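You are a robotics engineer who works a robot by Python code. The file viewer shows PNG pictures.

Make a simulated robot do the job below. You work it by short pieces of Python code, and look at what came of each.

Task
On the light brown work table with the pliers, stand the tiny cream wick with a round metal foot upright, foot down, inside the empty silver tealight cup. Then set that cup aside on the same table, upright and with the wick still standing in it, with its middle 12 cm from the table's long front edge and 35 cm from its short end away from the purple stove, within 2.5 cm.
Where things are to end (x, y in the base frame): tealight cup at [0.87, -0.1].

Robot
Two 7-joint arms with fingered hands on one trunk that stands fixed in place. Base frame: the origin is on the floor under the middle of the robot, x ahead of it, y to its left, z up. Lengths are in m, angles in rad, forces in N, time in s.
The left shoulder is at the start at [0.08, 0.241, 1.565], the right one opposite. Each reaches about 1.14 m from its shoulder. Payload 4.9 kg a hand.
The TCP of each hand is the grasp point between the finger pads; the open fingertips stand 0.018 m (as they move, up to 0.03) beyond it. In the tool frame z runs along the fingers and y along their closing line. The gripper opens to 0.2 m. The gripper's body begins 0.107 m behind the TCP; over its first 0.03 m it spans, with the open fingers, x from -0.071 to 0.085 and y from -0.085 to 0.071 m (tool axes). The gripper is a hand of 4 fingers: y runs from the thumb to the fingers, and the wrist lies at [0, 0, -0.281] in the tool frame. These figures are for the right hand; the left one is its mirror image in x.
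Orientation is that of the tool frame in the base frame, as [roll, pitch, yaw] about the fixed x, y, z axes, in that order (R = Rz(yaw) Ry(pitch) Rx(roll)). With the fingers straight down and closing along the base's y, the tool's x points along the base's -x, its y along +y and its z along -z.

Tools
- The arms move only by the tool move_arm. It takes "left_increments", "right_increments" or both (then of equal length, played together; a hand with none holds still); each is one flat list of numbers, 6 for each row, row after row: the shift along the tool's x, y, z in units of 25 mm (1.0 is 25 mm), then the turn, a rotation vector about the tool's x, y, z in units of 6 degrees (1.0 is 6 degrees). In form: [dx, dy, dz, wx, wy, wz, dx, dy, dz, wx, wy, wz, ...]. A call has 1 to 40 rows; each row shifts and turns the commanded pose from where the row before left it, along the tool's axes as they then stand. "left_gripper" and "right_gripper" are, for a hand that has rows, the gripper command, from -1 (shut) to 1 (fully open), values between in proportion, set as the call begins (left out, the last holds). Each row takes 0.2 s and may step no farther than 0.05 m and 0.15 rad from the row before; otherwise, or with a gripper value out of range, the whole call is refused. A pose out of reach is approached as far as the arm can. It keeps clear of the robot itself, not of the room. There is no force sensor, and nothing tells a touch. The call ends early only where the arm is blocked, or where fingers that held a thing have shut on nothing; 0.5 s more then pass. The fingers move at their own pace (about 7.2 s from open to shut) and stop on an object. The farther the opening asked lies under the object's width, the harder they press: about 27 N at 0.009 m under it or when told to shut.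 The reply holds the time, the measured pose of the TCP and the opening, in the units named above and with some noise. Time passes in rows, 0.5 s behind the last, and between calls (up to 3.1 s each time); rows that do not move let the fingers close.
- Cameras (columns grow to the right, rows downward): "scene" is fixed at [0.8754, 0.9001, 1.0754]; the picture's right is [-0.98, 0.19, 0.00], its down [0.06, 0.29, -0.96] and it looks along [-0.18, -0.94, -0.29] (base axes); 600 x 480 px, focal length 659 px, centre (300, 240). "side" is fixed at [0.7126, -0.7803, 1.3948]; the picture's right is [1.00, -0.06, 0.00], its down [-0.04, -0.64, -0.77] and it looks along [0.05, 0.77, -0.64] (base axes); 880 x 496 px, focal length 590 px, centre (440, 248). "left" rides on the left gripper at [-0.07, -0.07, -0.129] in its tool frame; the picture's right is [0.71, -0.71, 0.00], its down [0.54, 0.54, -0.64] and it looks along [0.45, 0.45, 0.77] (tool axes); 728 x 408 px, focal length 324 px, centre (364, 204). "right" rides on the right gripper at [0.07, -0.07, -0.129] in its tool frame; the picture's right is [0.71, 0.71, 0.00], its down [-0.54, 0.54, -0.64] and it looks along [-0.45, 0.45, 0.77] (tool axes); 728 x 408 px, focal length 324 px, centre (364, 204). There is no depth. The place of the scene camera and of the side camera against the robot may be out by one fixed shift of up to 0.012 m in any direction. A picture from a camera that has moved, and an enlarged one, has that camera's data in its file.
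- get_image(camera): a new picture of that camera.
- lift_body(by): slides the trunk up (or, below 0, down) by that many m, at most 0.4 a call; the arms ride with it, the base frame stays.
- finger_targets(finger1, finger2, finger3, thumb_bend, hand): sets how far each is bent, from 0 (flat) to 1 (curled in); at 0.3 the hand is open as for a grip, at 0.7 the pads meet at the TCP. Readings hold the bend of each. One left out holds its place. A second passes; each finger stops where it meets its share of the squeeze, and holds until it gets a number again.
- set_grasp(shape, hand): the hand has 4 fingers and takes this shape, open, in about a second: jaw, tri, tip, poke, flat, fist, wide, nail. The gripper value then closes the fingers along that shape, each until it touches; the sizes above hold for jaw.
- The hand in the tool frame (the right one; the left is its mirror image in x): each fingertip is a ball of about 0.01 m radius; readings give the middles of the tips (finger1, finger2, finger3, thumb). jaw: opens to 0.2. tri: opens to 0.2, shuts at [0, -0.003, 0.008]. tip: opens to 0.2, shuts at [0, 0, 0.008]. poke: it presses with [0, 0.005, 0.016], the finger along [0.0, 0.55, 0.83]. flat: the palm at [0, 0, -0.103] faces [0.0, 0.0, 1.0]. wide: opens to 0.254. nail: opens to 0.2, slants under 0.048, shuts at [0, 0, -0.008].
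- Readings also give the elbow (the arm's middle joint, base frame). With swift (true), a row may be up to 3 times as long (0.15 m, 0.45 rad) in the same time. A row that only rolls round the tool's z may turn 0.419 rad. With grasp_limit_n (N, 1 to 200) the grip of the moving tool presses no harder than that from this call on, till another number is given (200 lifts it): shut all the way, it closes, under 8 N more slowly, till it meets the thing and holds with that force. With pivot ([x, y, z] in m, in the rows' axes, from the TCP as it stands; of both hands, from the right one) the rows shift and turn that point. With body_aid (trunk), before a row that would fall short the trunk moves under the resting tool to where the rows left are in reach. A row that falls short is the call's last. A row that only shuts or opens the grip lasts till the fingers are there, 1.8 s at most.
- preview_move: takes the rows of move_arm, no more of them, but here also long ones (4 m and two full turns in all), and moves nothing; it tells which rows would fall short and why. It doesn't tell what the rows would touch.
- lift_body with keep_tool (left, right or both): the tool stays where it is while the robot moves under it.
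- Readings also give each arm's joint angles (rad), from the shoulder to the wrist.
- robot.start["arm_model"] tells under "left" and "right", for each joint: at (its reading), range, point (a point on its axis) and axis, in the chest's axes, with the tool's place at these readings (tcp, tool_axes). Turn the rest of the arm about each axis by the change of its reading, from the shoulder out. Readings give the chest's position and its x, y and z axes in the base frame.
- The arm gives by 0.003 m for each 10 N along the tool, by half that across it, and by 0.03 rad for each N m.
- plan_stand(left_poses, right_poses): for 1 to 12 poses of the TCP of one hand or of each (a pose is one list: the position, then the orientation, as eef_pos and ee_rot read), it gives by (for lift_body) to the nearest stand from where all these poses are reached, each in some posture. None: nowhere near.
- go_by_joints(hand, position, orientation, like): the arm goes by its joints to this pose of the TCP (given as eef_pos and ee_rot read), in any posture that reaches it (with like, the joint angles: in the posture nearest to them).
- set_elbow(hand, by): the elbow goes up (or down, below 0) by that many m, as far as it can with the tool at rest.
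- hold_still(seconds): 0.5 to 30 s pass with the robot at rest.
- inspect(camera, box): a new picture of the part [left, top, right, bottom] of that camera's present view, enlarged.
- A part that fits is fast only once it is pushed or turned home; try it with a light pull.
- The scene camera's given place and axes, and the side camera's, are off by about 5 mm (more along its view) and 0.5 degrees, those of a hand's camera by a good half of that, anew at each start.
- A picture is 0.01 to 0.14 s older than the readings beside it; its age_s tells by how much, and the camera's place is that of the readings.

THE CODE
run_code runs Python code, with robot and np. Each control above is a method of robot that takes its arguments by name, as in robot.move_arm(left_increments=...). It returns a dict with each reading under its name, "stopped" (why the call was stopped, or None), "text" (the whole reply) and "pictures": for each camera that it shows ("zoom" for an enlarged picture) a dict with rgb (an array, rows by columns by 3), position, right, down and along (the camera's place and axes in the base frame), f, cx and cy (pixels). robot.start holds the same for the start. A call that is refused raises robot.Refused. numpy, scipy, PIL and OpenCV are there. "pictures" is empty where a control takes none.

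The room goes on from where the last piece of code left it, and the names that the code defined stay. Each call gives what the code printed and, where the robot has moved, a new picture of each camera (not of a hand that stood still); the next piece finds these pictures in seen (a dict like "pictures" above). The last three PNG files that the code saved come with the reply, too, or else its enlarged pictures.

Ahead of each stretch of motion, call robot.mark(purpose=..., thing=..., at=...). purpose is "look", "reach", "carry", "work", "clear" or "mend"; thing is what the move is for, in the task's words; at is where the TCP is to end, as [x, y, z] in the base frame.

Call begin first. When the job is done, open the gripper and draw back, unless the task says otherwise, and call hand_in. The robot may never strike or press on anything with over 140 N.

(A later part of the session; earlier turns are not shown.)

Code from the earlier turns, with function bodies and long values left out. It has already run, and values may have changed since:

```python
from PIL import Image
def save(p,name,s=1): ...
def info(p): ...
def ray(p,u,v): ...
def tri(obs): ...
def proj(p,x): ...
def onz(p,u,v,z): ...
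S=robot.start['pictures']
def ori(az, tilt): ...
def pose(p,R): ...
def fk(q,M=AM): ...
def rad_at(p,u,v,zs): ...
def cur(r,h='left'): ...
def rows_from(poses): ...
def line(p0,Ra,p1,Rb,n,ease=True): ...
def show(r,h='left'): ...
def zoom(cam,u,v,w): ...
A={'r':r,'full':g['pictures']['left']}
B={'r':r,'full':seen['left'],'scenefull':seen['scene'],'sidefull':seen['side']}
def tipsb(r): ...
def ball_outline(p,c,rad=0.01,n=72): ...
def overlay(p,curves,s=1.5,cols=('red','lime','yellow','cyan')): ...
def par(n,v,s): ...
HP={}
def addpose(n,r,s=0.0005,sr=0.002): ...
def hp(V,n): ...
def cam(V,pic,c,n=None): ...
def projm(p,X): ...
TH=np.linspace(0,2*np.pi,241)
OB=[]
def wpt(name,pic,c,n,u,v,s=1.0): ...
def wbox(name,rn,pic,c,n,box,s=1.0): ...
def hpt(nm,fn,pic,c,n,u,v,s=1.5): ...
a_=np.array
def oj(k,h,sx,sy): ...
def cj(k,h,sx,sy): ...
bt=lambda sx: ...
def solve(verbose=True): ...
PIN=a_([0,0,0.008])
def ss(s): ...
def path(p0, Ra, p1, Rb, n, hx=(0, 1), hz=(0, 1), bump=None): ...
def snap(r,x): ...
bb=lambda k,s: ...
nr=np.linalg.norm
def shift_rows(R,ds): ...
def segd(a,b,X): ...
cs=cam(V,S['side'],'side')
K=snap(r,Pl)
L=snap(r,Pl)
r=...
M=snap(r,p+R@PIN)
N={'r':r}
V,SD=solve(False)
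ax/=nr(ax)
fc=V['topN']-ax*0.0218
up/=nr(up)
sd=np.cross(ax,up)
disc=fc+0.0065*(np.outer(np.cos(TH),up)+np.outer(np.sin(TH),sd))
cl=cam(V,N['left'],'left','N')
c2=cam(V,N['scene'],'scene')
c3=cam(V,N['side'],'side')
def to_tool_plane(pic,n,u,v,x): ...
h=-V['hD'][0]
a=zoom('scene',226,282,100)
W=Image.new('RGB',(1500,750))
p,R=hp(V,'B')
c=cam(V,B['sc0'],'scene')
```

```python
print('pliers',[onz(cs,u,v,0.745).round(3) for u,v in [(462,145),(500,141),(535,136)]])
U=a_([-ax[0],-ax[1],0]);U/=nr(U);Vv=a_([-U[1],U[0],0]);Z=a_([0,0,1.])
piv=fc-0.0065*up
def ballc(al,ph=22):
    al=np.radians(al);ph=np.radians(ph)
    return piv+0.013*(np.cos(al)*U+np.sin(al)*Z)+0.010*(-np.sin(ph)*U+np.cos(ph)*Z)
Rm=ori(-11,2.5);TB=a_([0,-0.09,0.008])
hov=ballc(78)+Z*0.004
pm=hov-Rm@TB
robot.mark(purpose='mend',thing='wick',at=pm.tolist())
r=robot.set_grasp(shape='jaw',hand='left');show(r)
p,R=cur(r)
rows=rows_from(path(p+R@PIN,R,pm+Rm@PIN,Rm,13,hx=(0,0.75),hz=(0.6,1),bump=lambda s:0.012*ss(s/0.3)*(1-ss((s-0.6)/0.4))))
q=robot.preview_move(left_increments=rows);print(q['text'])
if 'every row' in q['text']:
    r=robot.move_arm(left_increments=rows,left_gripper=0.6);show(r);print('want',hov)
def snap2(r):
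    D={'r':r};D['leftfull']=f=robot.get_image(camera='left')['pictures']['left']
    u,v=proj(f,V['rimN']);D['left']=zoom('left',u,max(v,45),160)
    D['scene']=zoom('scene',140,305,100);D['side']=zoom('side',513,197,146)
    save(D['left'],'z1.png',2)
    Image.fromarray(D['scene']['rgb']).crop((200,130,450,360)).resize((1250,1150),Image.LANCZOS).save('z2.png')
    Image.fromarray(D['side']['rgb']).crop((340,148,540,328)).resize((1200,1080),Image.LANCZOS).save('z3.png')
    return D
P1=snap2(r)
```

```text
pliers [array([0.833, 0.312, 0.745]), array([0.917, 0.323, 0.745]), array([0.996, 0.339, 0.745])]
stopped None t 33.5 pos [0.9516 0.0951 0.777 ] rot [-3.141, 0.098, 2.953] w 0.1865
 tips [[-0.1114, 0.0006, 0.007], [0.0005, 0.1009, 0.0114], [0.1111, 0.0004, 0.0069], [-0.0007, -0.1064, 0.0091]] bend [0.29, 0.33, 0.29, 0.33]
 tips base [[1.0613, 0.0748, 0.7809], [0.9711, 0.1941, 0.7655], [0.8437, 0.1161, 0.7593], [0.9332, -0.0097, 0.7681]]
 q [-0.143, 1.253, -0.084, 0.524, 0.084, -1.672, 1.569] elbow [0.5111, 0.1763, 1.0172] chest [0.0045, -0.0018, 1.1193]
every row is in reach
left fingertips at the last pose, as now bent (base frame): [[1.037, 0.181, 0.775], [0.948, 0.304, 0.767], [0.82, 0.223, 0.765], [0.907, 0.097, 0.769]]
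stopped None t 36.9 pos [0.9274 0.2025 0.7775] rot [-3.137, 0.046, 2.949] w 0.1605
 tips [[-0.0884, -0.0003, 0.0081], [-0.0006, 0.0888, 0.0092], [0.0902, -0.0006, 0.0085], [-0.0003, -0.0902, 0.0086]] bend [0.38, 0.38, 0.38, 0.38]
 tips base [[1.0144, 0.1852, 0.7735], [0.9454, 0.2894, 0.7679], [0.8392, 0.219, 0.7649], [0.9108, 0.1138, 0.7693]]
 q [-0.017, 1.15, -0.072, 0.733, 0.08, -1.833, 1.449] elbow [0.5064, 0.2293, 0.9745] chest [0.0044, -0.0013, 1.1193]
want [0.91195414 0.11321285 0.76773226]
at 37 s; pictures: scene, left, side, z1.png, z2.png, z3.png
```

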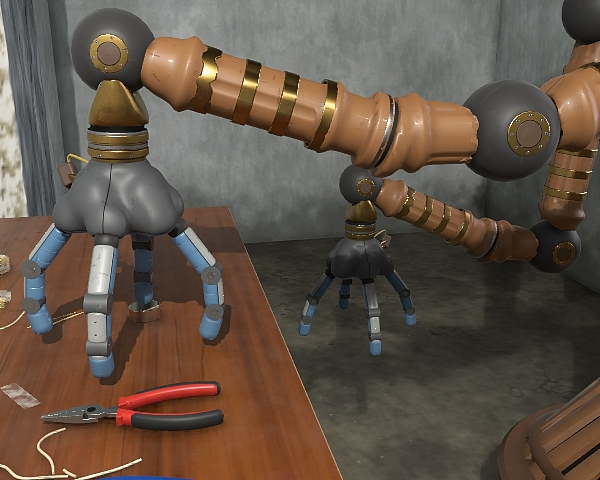

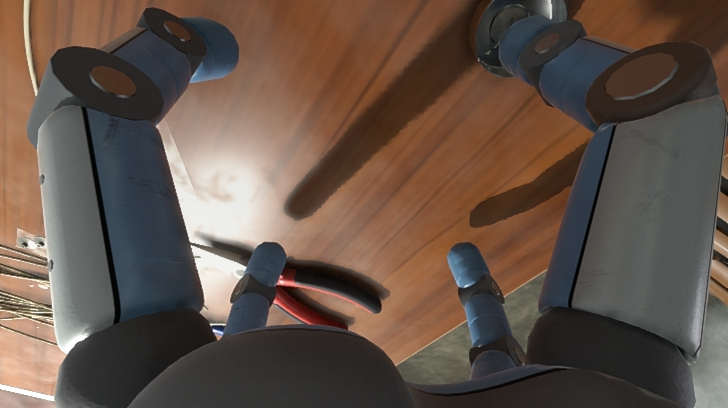

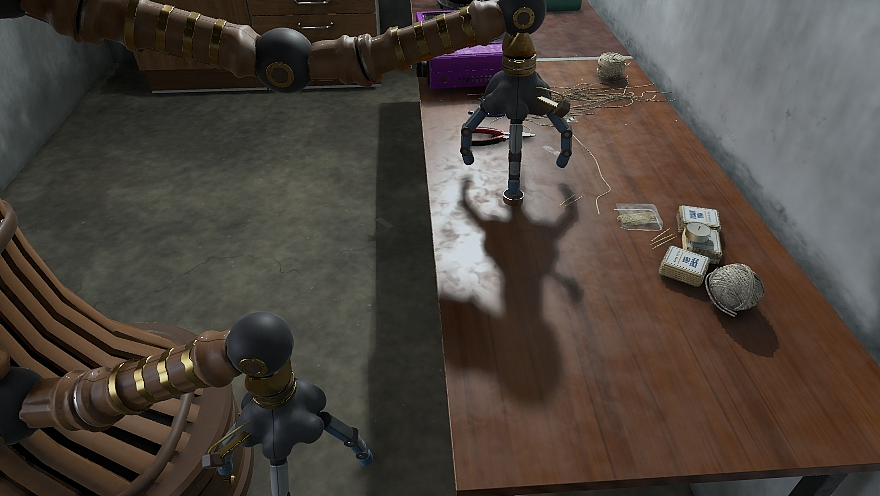

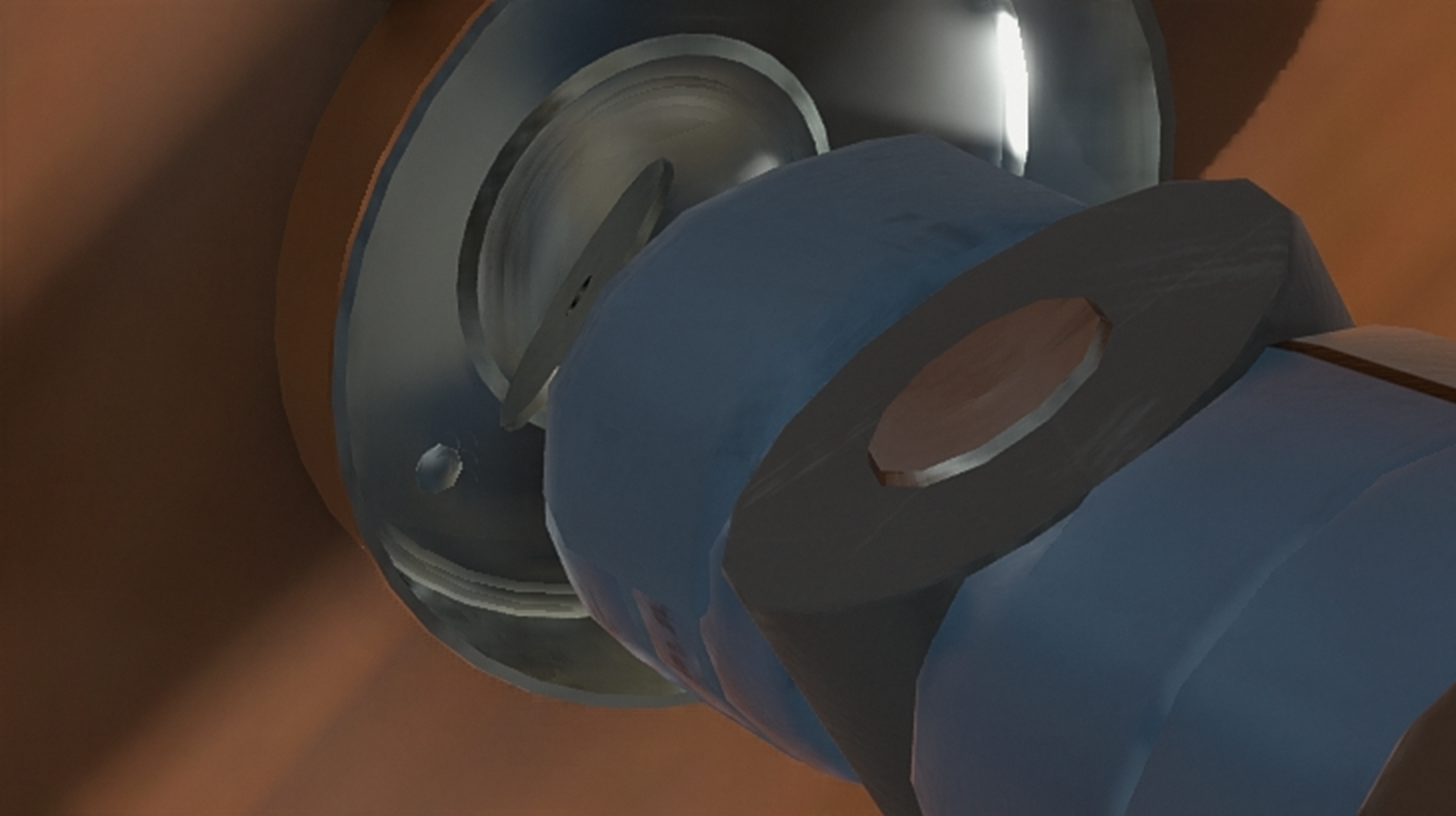

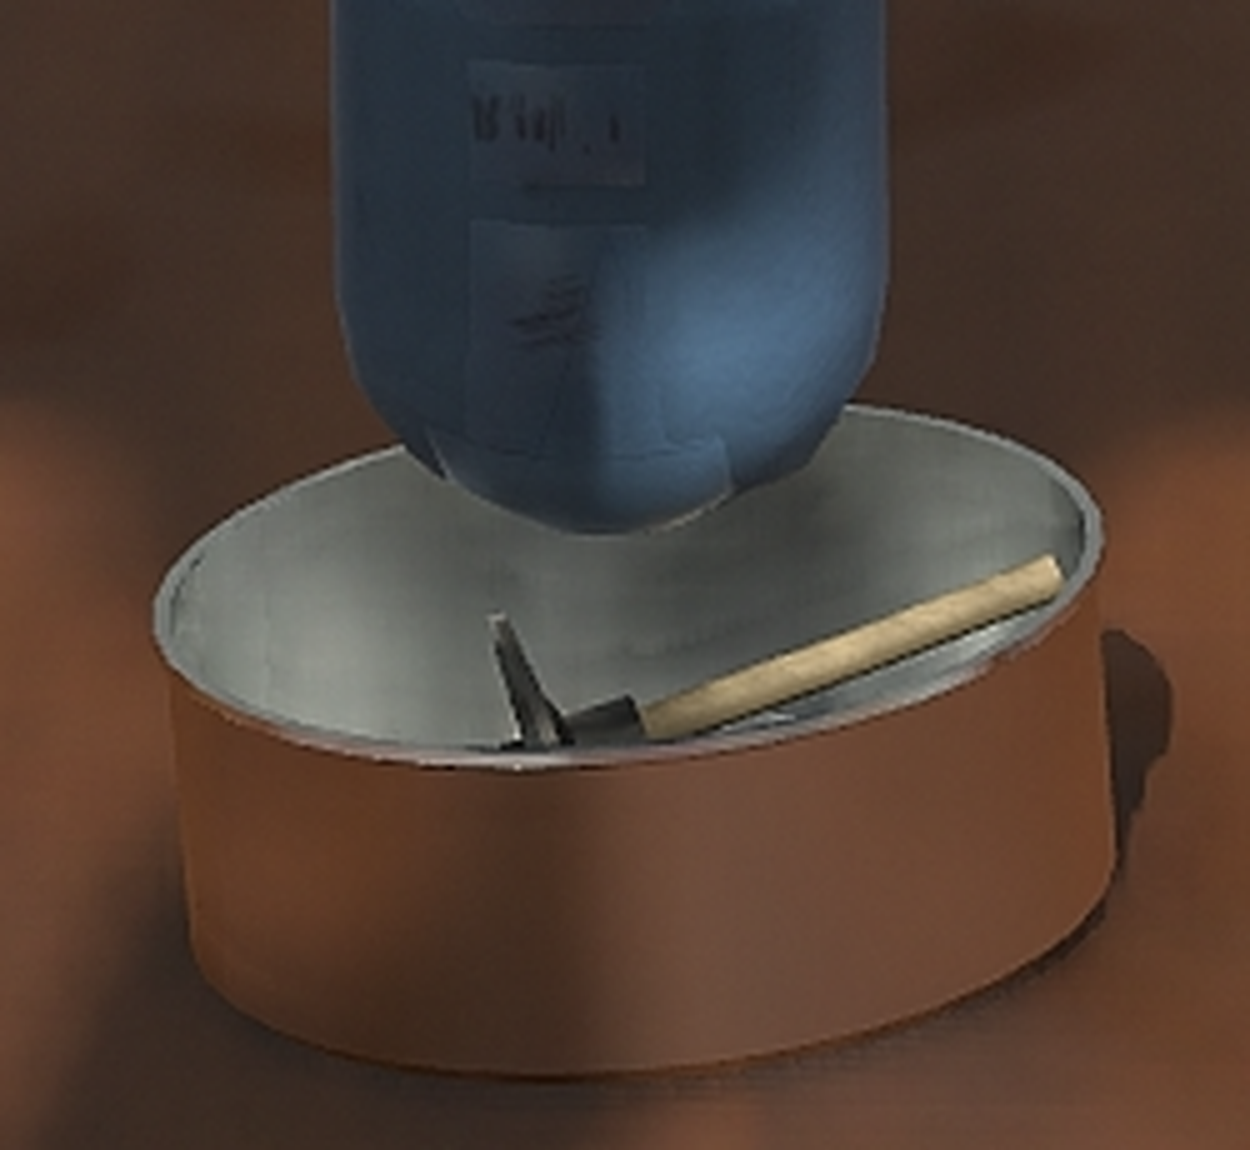

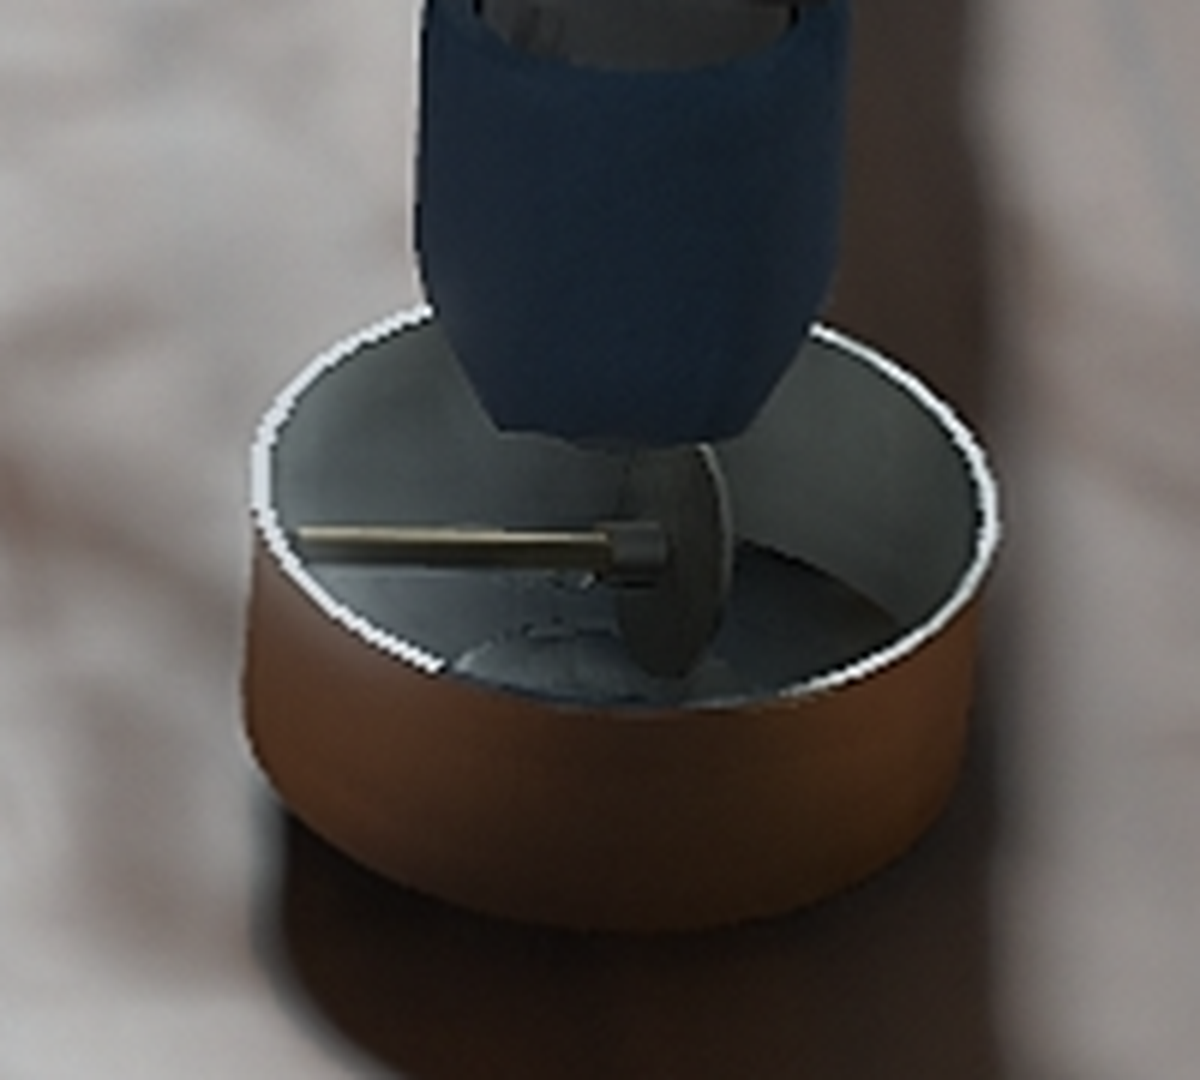

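```python
addpose('P1',P1['r'],0.001,0.003)
wbox('rimN','rr',P1['left'],'left','P1',a_([331,1173,np.nan,710])/2)
wpt('fcN',P1['left'],'left','P1',579/2,296/2,2);par('fcN',fc-ax*0.0002,0.002)
OB.append(('fcN',lambda V:(V['fcN']-(V['topN']-(V['topN']-V['colN'])/nr(V['topN']-V['colN'])*0.022))/0.0001))
V,SD=solve(False)
p,R=hp(V,'P1');print(V['pP1'],'ball by hand',p+R@a_(P1['r']['left_fingertips'][3]))
c2=cam(V,P1['scene'],'scene');c3=cam(V,P1['side'],'side');cl=cam(V,P1['left'],'left','P1')
sc=lambda u,v:(c2,u/5+200,v/5+130);si=lambda u,v:(c3,u/6+340,v/6+148)
b,e=tri([sc(598,274),si(627,245)]);print('ball',b,e)
q=to_tool_plane(P1['left'],'P1',985/2,385/2,h);print('DIP',q,np.degrees(np.arctan2(-q[1]-0.0902,0.0086-q[2])))
ax=V['topN']-V['colN'];ax/=nr(ax);fc=V['topN']-ax*0.0218;up=Z-ax*ax[2];up/=nr(up);piv=fc-0.0065*up
UVZ=a_([U,Vv,Z]);print('to contact',UVZ@(ballc(78)-b),UVZ@(ballc(78)-(p+R@a_(P1['r']['left_fingertips'][3]))))
disc=fc+0.0065*(np.outer(np.cos(TH),up)+np.outer(np.sin(TH),np.cross(ax,up)))
W=Image.new('RGB',(1500,1400));W.paste(overlay(P1['left'],[projm(cl,disc),ball_outline(cl,b)],1.8),(0,0))
W.paste(overlay(P1['scene'],[projm(c2,disc),ball_outline(c2,b)],3).crop((600,390,1350,1070)),(0,720));W.paste(overlay(P1['side'],[projm(c3,disc),ball_outline(c3,b)],3.6).crop((1224,500,1944,1181)),(750,720));W.save('z1.png')
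```

```text
cost 65.44301724639205 [('b1@sceneB', [1.6, -0.1]), ('thD@sceneC', [-1.3, -1.9]), ('b2@leftC', [-1.8, -1.5]), ('bT@leftC', [-1.5, -0.2]), ('rimJbox@sceneNone', [-0.1, -0.7, 1.2, -1.6])]
[6.50635186e-05 6.93790283e-05 7.97618449e-04] ball by hand [0.91085212 0.11386174 0.77023192]
ball [0.9103 0.1122 0.7684] [0.0004, 0.0004]
DIP [-0.01032074 -0.09221579 -0.01706414] 4.49106673497547
to contact [ 0.00178308  0.00066086 -0.00479469] [ 0.00089541 -0.00084853 -0.00662661]
at 37 s; pictures: z1.png
```

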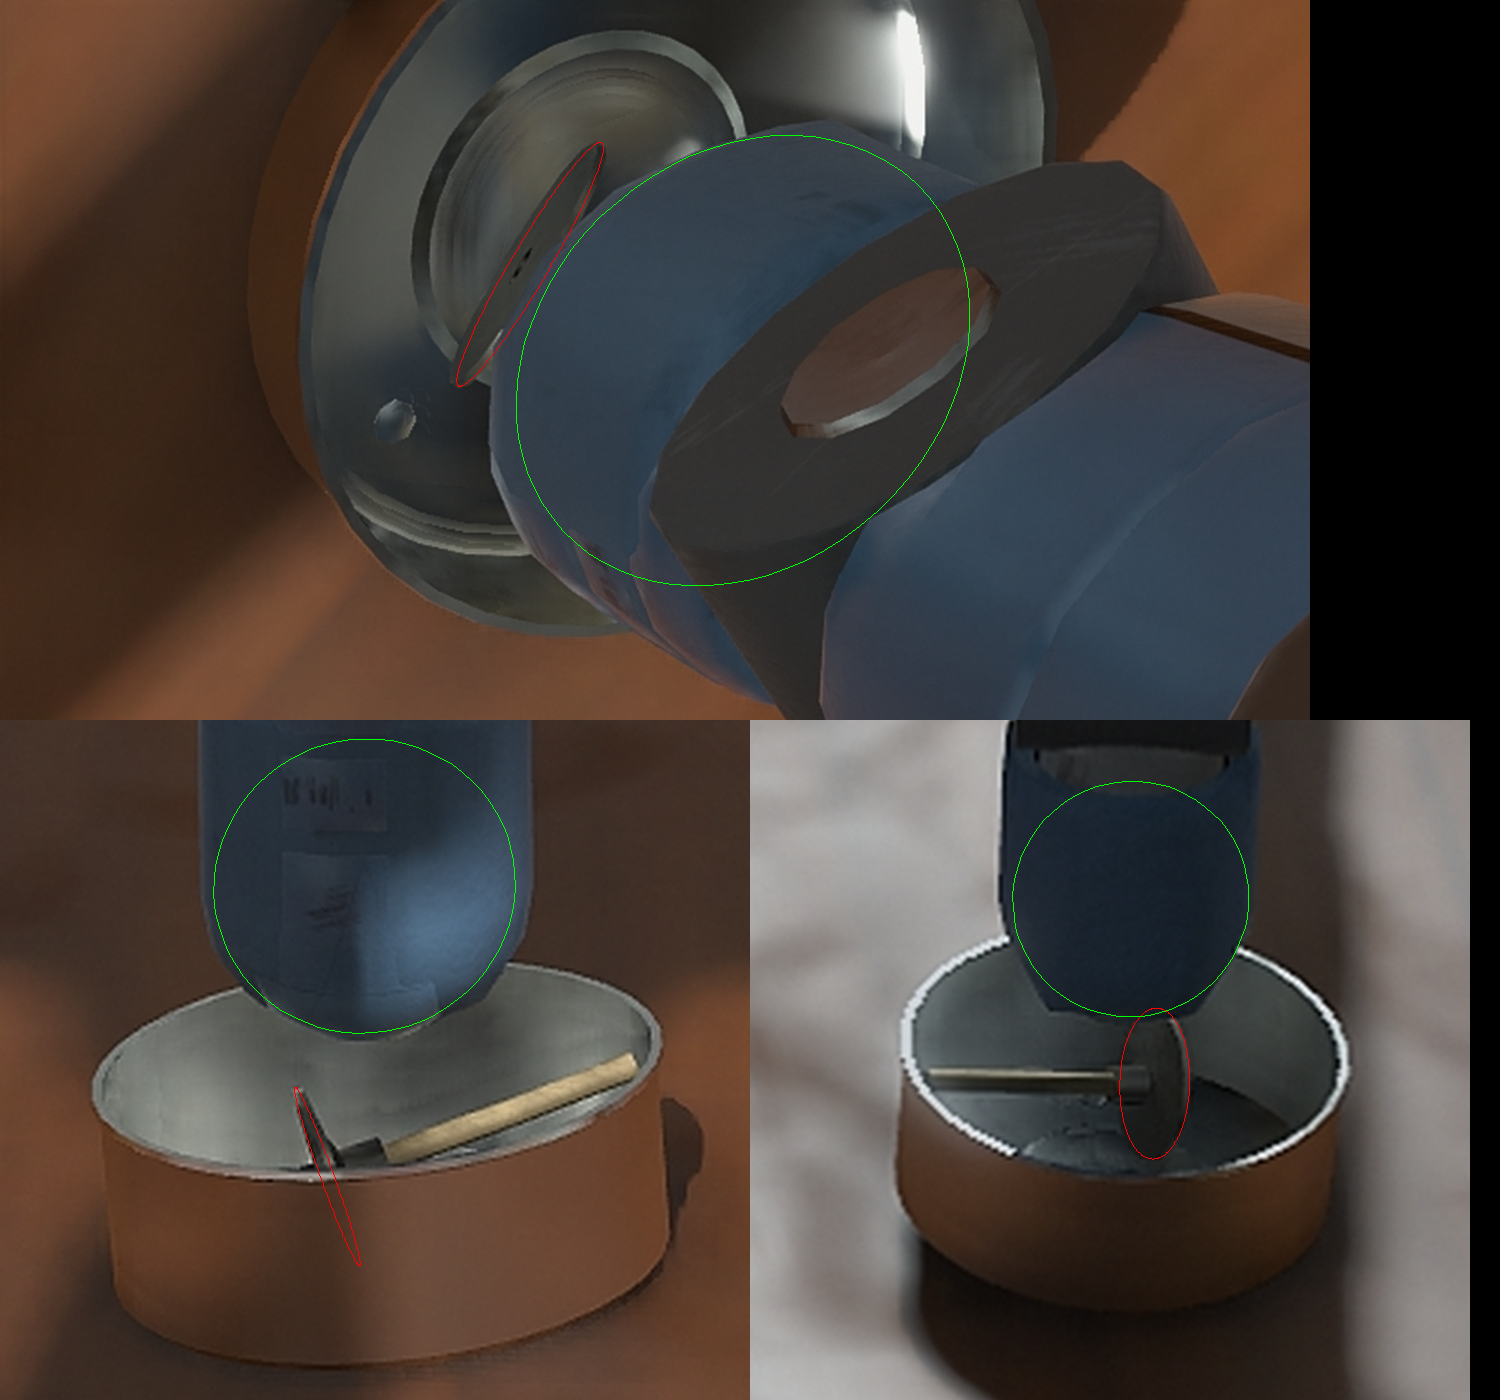

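```python
def uv(ds): return [(a*U+b_*Vv+c*Z)/1000 for a,b_,c in ds]
p,R=cur(r)
r=robot.move_arm(left_increments=shift_rows(R,uv([(0,0,-1.8),(0,0,-1.8),(0.3,0,-1.2),(0.7,0,-0.4),(0.9,0,-0.15),(0.9,0,-0.2),(0.8,0,-0.25)])));show(r)
P2=snap2(r)
```

```text
stopped None t 38.6 pos [0.9307 0.2024 0.7708] rot [-3.137, 0.046, 2.949] w 0.1605
 tips [[-0.0884, -0.0003, 0.0081], [-0.0006, 0.0888, 0.0092], [0.0902, -0.0006, 0.0085], [-0.0003, -0.0902, 0.0086]] bend [0.38, 0.38, 0.38, 0.38]
 tips base [[1.0177, 0.1851, 0.7668], [0.9487, 0.2893, 0.7612], [0.8425, 0.2189, 0.7582], [0.9141, 0.1137, 0.7626]]
 q [-0.017, 1.159, -0.072, 0.702, 0.08, -1.808, 1.447] elbow [0.5087, 0.2321, 0.977] chest [0.0044, -0.0013, 1.1193]
at 39 s; pictures: scene, left, side, z1.png, z2.png, z3.png
```

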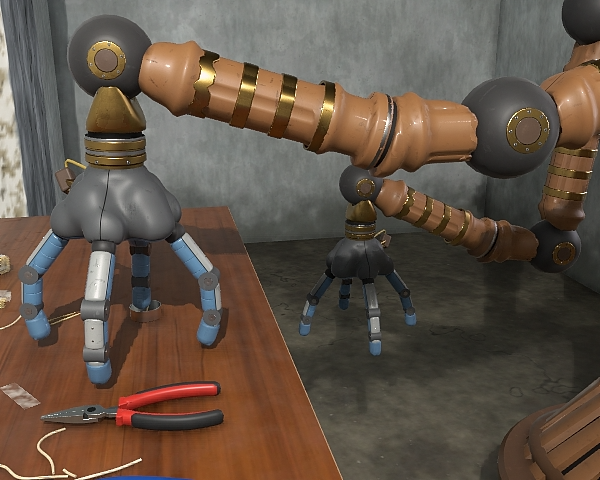

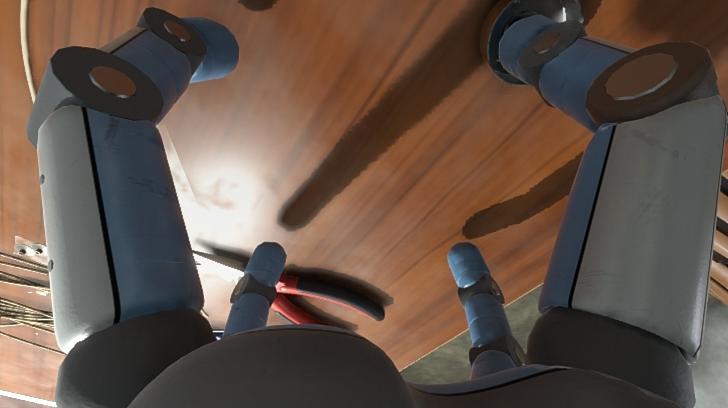

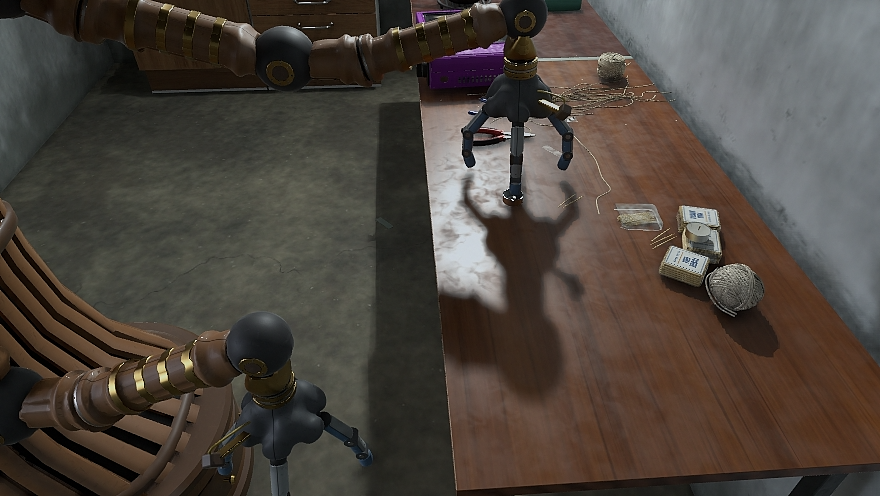

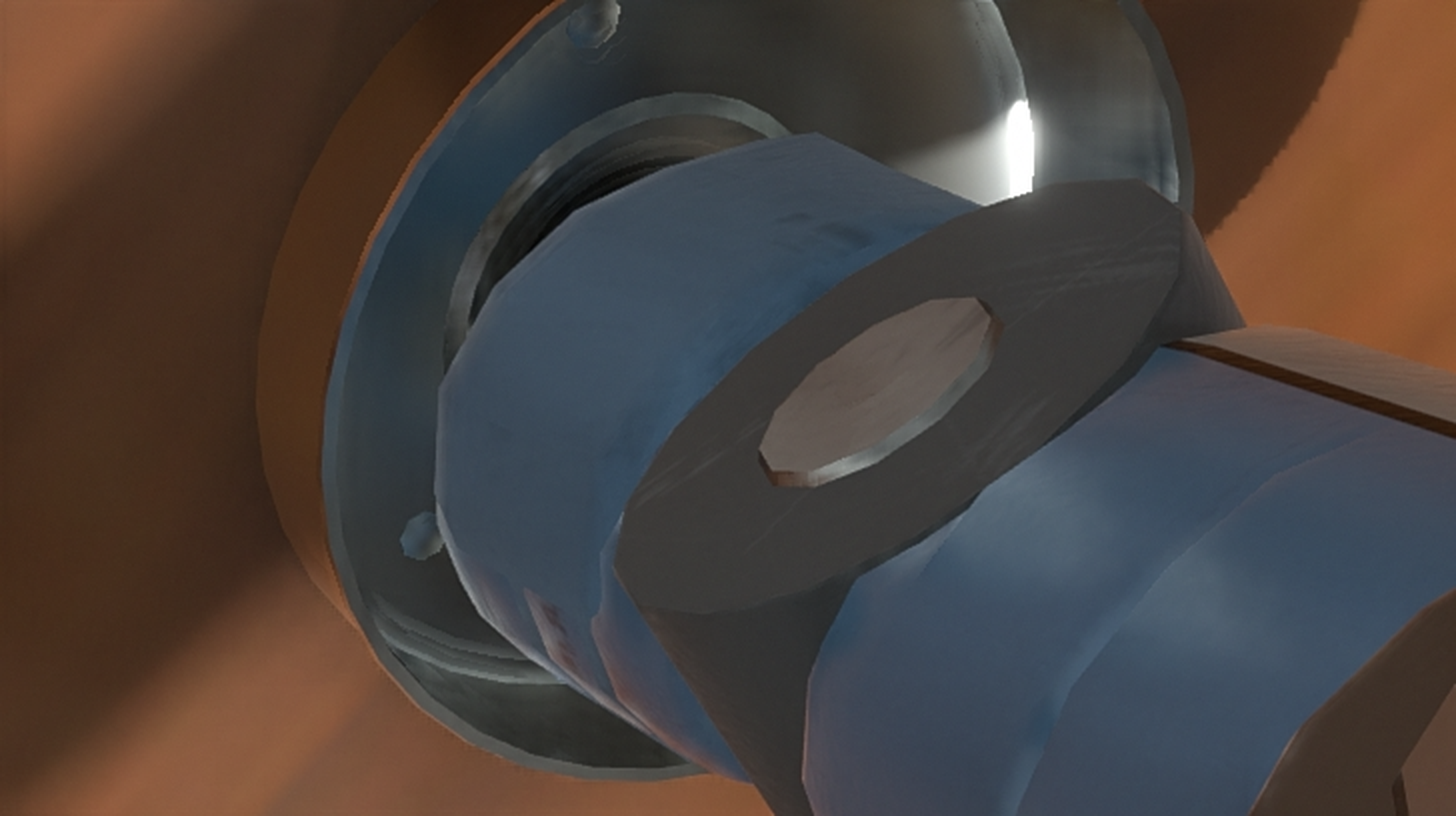

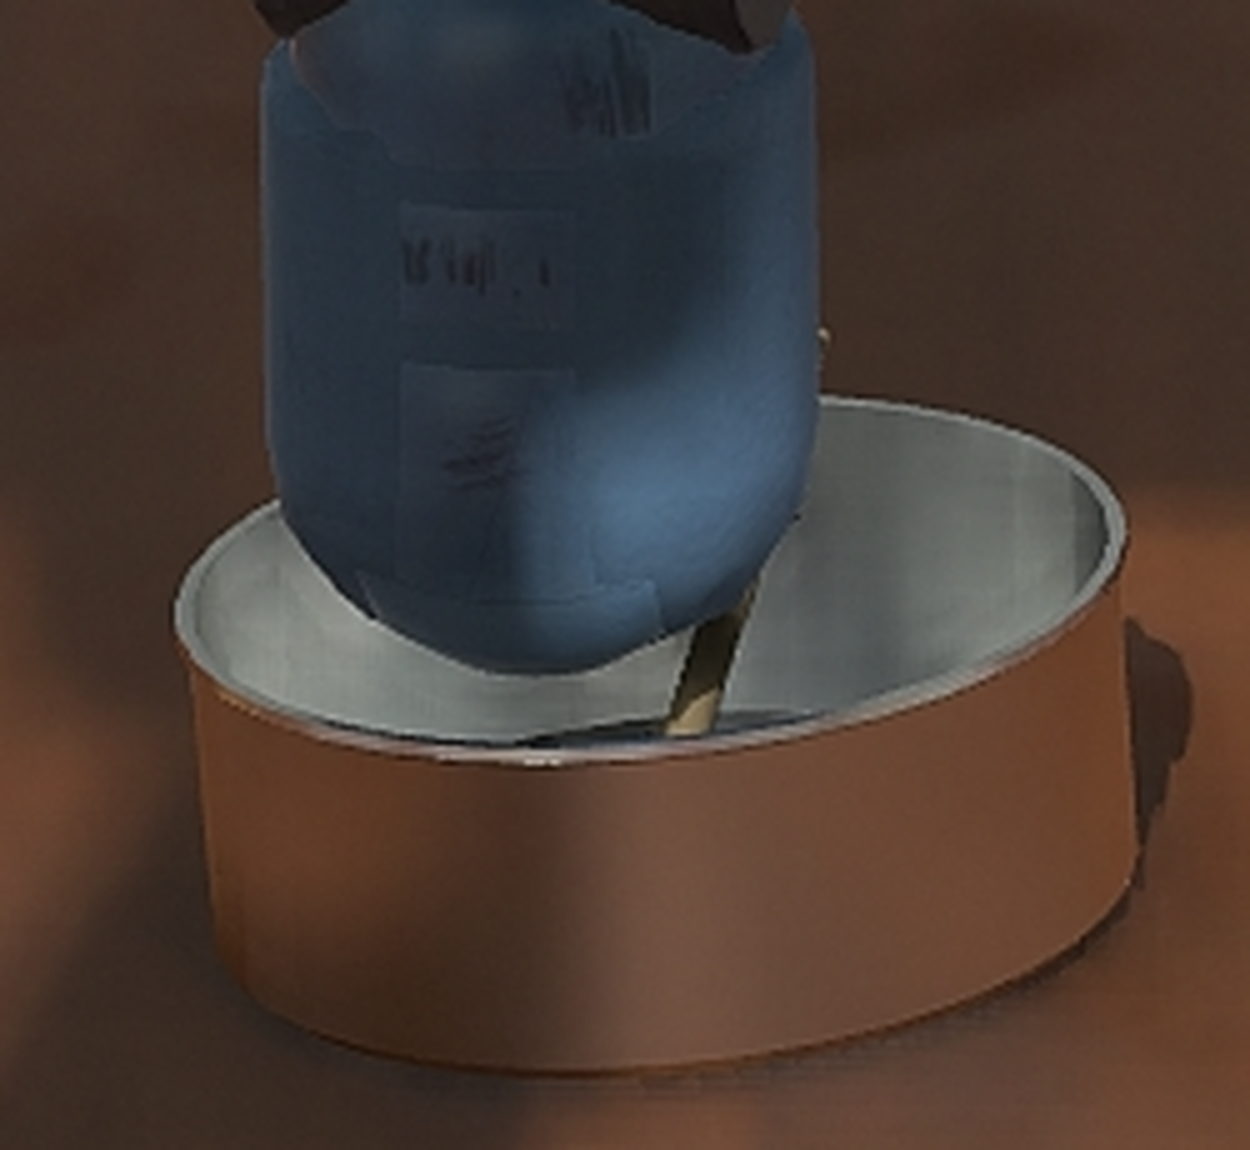

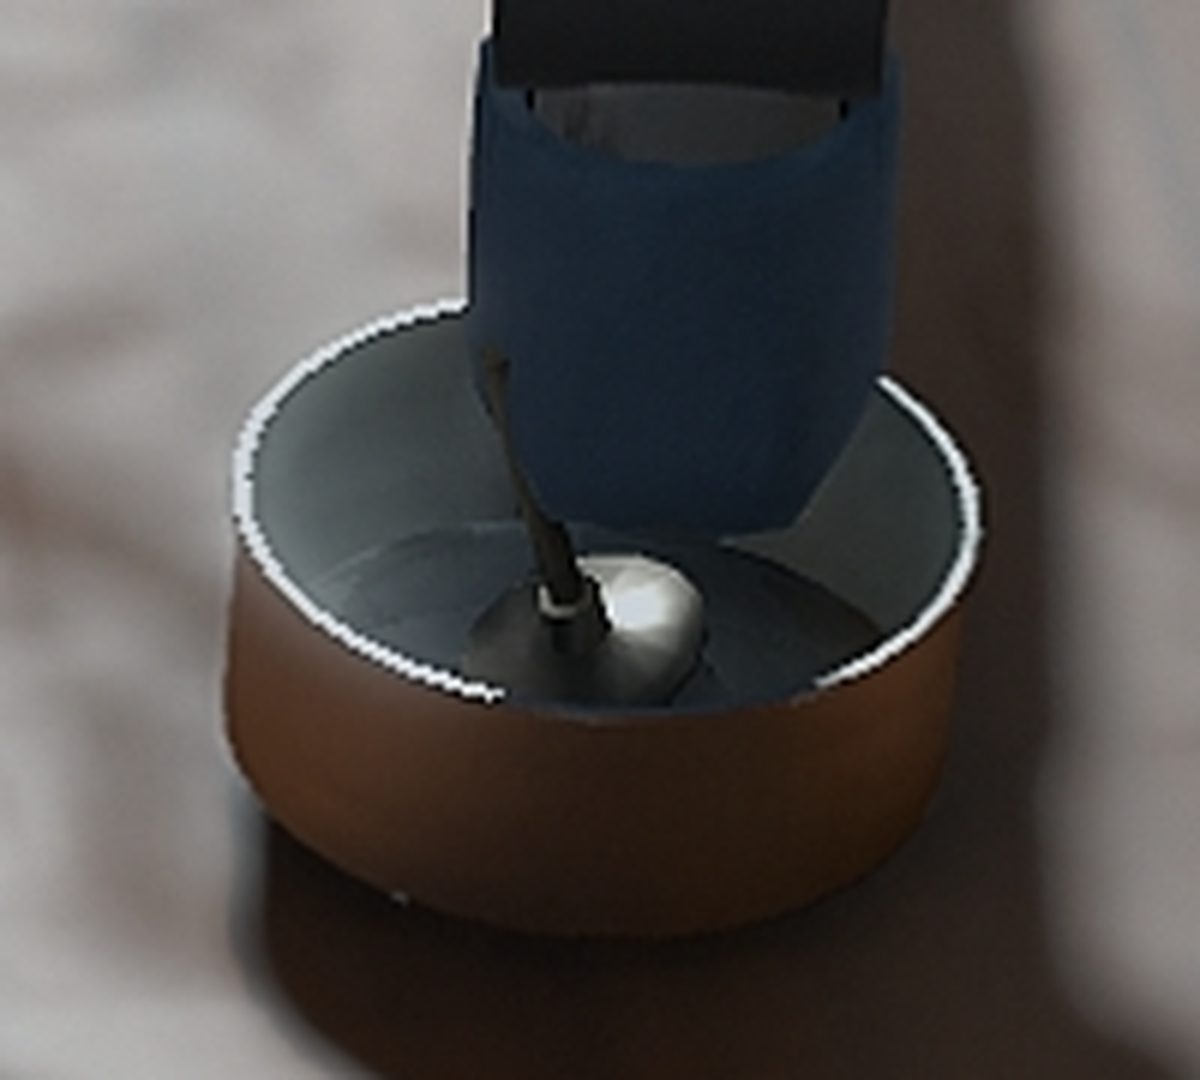

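```python
tp,e=tri([sc(810,335),si(494,355)]);print(tp,e)
o2,d2=ray(*sc(810,335));_,d3=ray(*sc(690,730));n=np.cross(d2,d3)
o,d=ray(*si(566,600));co=o+d*((o2-o)@n)/(d@n);a2=(tp-co)/nr(tp-co);print(co,nr(tp-co),a2,np.degrees(np.arccos(a2[2])))
f2=tp-a2*0.022;print('foot',f2,'rel',f2-V['rimN'])
b2,_=tri([sc(529,414),si(681,338)]);print('ball',b2,b2-V['rimN'])
w=b2-co;w-=a2*(w@a2);print('away',w/nr(w),nr(w))
print('cup',tri([sc(650,580),si(608,507)]))
```

```text
[0.9027 0.1091 0.764 ] [0.0002, 0.0002]
[0.90756581 0.1077821  0.74940571] 0.015440415585658632 [-0.31513478  0.0853541   0.9452009 ] 19.055827177397067
foot [0.90963297 0.10722221 0.74320558] rel [-0.00087796 -0.00284073 -0.01100744]
ball [0.9135 0.1121 0.7626] [0.00298908 0.00203706 0.00838698]
away [0.90528552 0.32597815 0.27239011] 0.010373671902028966
cup (array([0.9097, 0.1095, 0.7539]), [0.0, 0.0])
at 39 s; pictures: none, as the robot has not moved
```

```python
p,R=cur(r)
ds=a_([(0.8,0.4,0.4),(1.3,0.7,0.7),(1.5,0.8,0.9),(1.6,0.9,1.0),(1.6,0.9,1.2),(1.5,0.8,1.8),(1.0,0.5,3),(0.4,0,4.5),(0,-0.5,5),(-0.3,-1.5,4)])/1000
r=robot.move_arm(left_increments=shift_rows(R,ds));show(r)
P3=snap2(r)
```

```text
stopped None t 42.1 pos [0.9403 0.2056 0.795 ] rot [-3.137, 0.046, 2.949] w 0.1605
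 tips [[-0.0884, -0.0003, 0.0081], [-0.0006, 0.0888, 0.0092], [0.0902, -0.0006, 0.0085], [-0.0003, -0.0902, 0.0086]] bend [0.38, 0.38, 0.38, 0.38]
 tips base [[1.0273, 0.1883, 0.791], [0.9583, 0.2925, 0.7854], [0.8521, 0.2221, 0.7824], [0.9237, 0.1169, 0.7868]]
 q [-0.016, 1.223, -0.068, 0.625, 0.079, -1.796, 1.438] elbow [0.5132, 0.2333, 1.0039] chest [0.0044, -0.0014, 1.1193]
at 42 s; pictures: scene, left, side, z1.png, z2.png, z3.png
```

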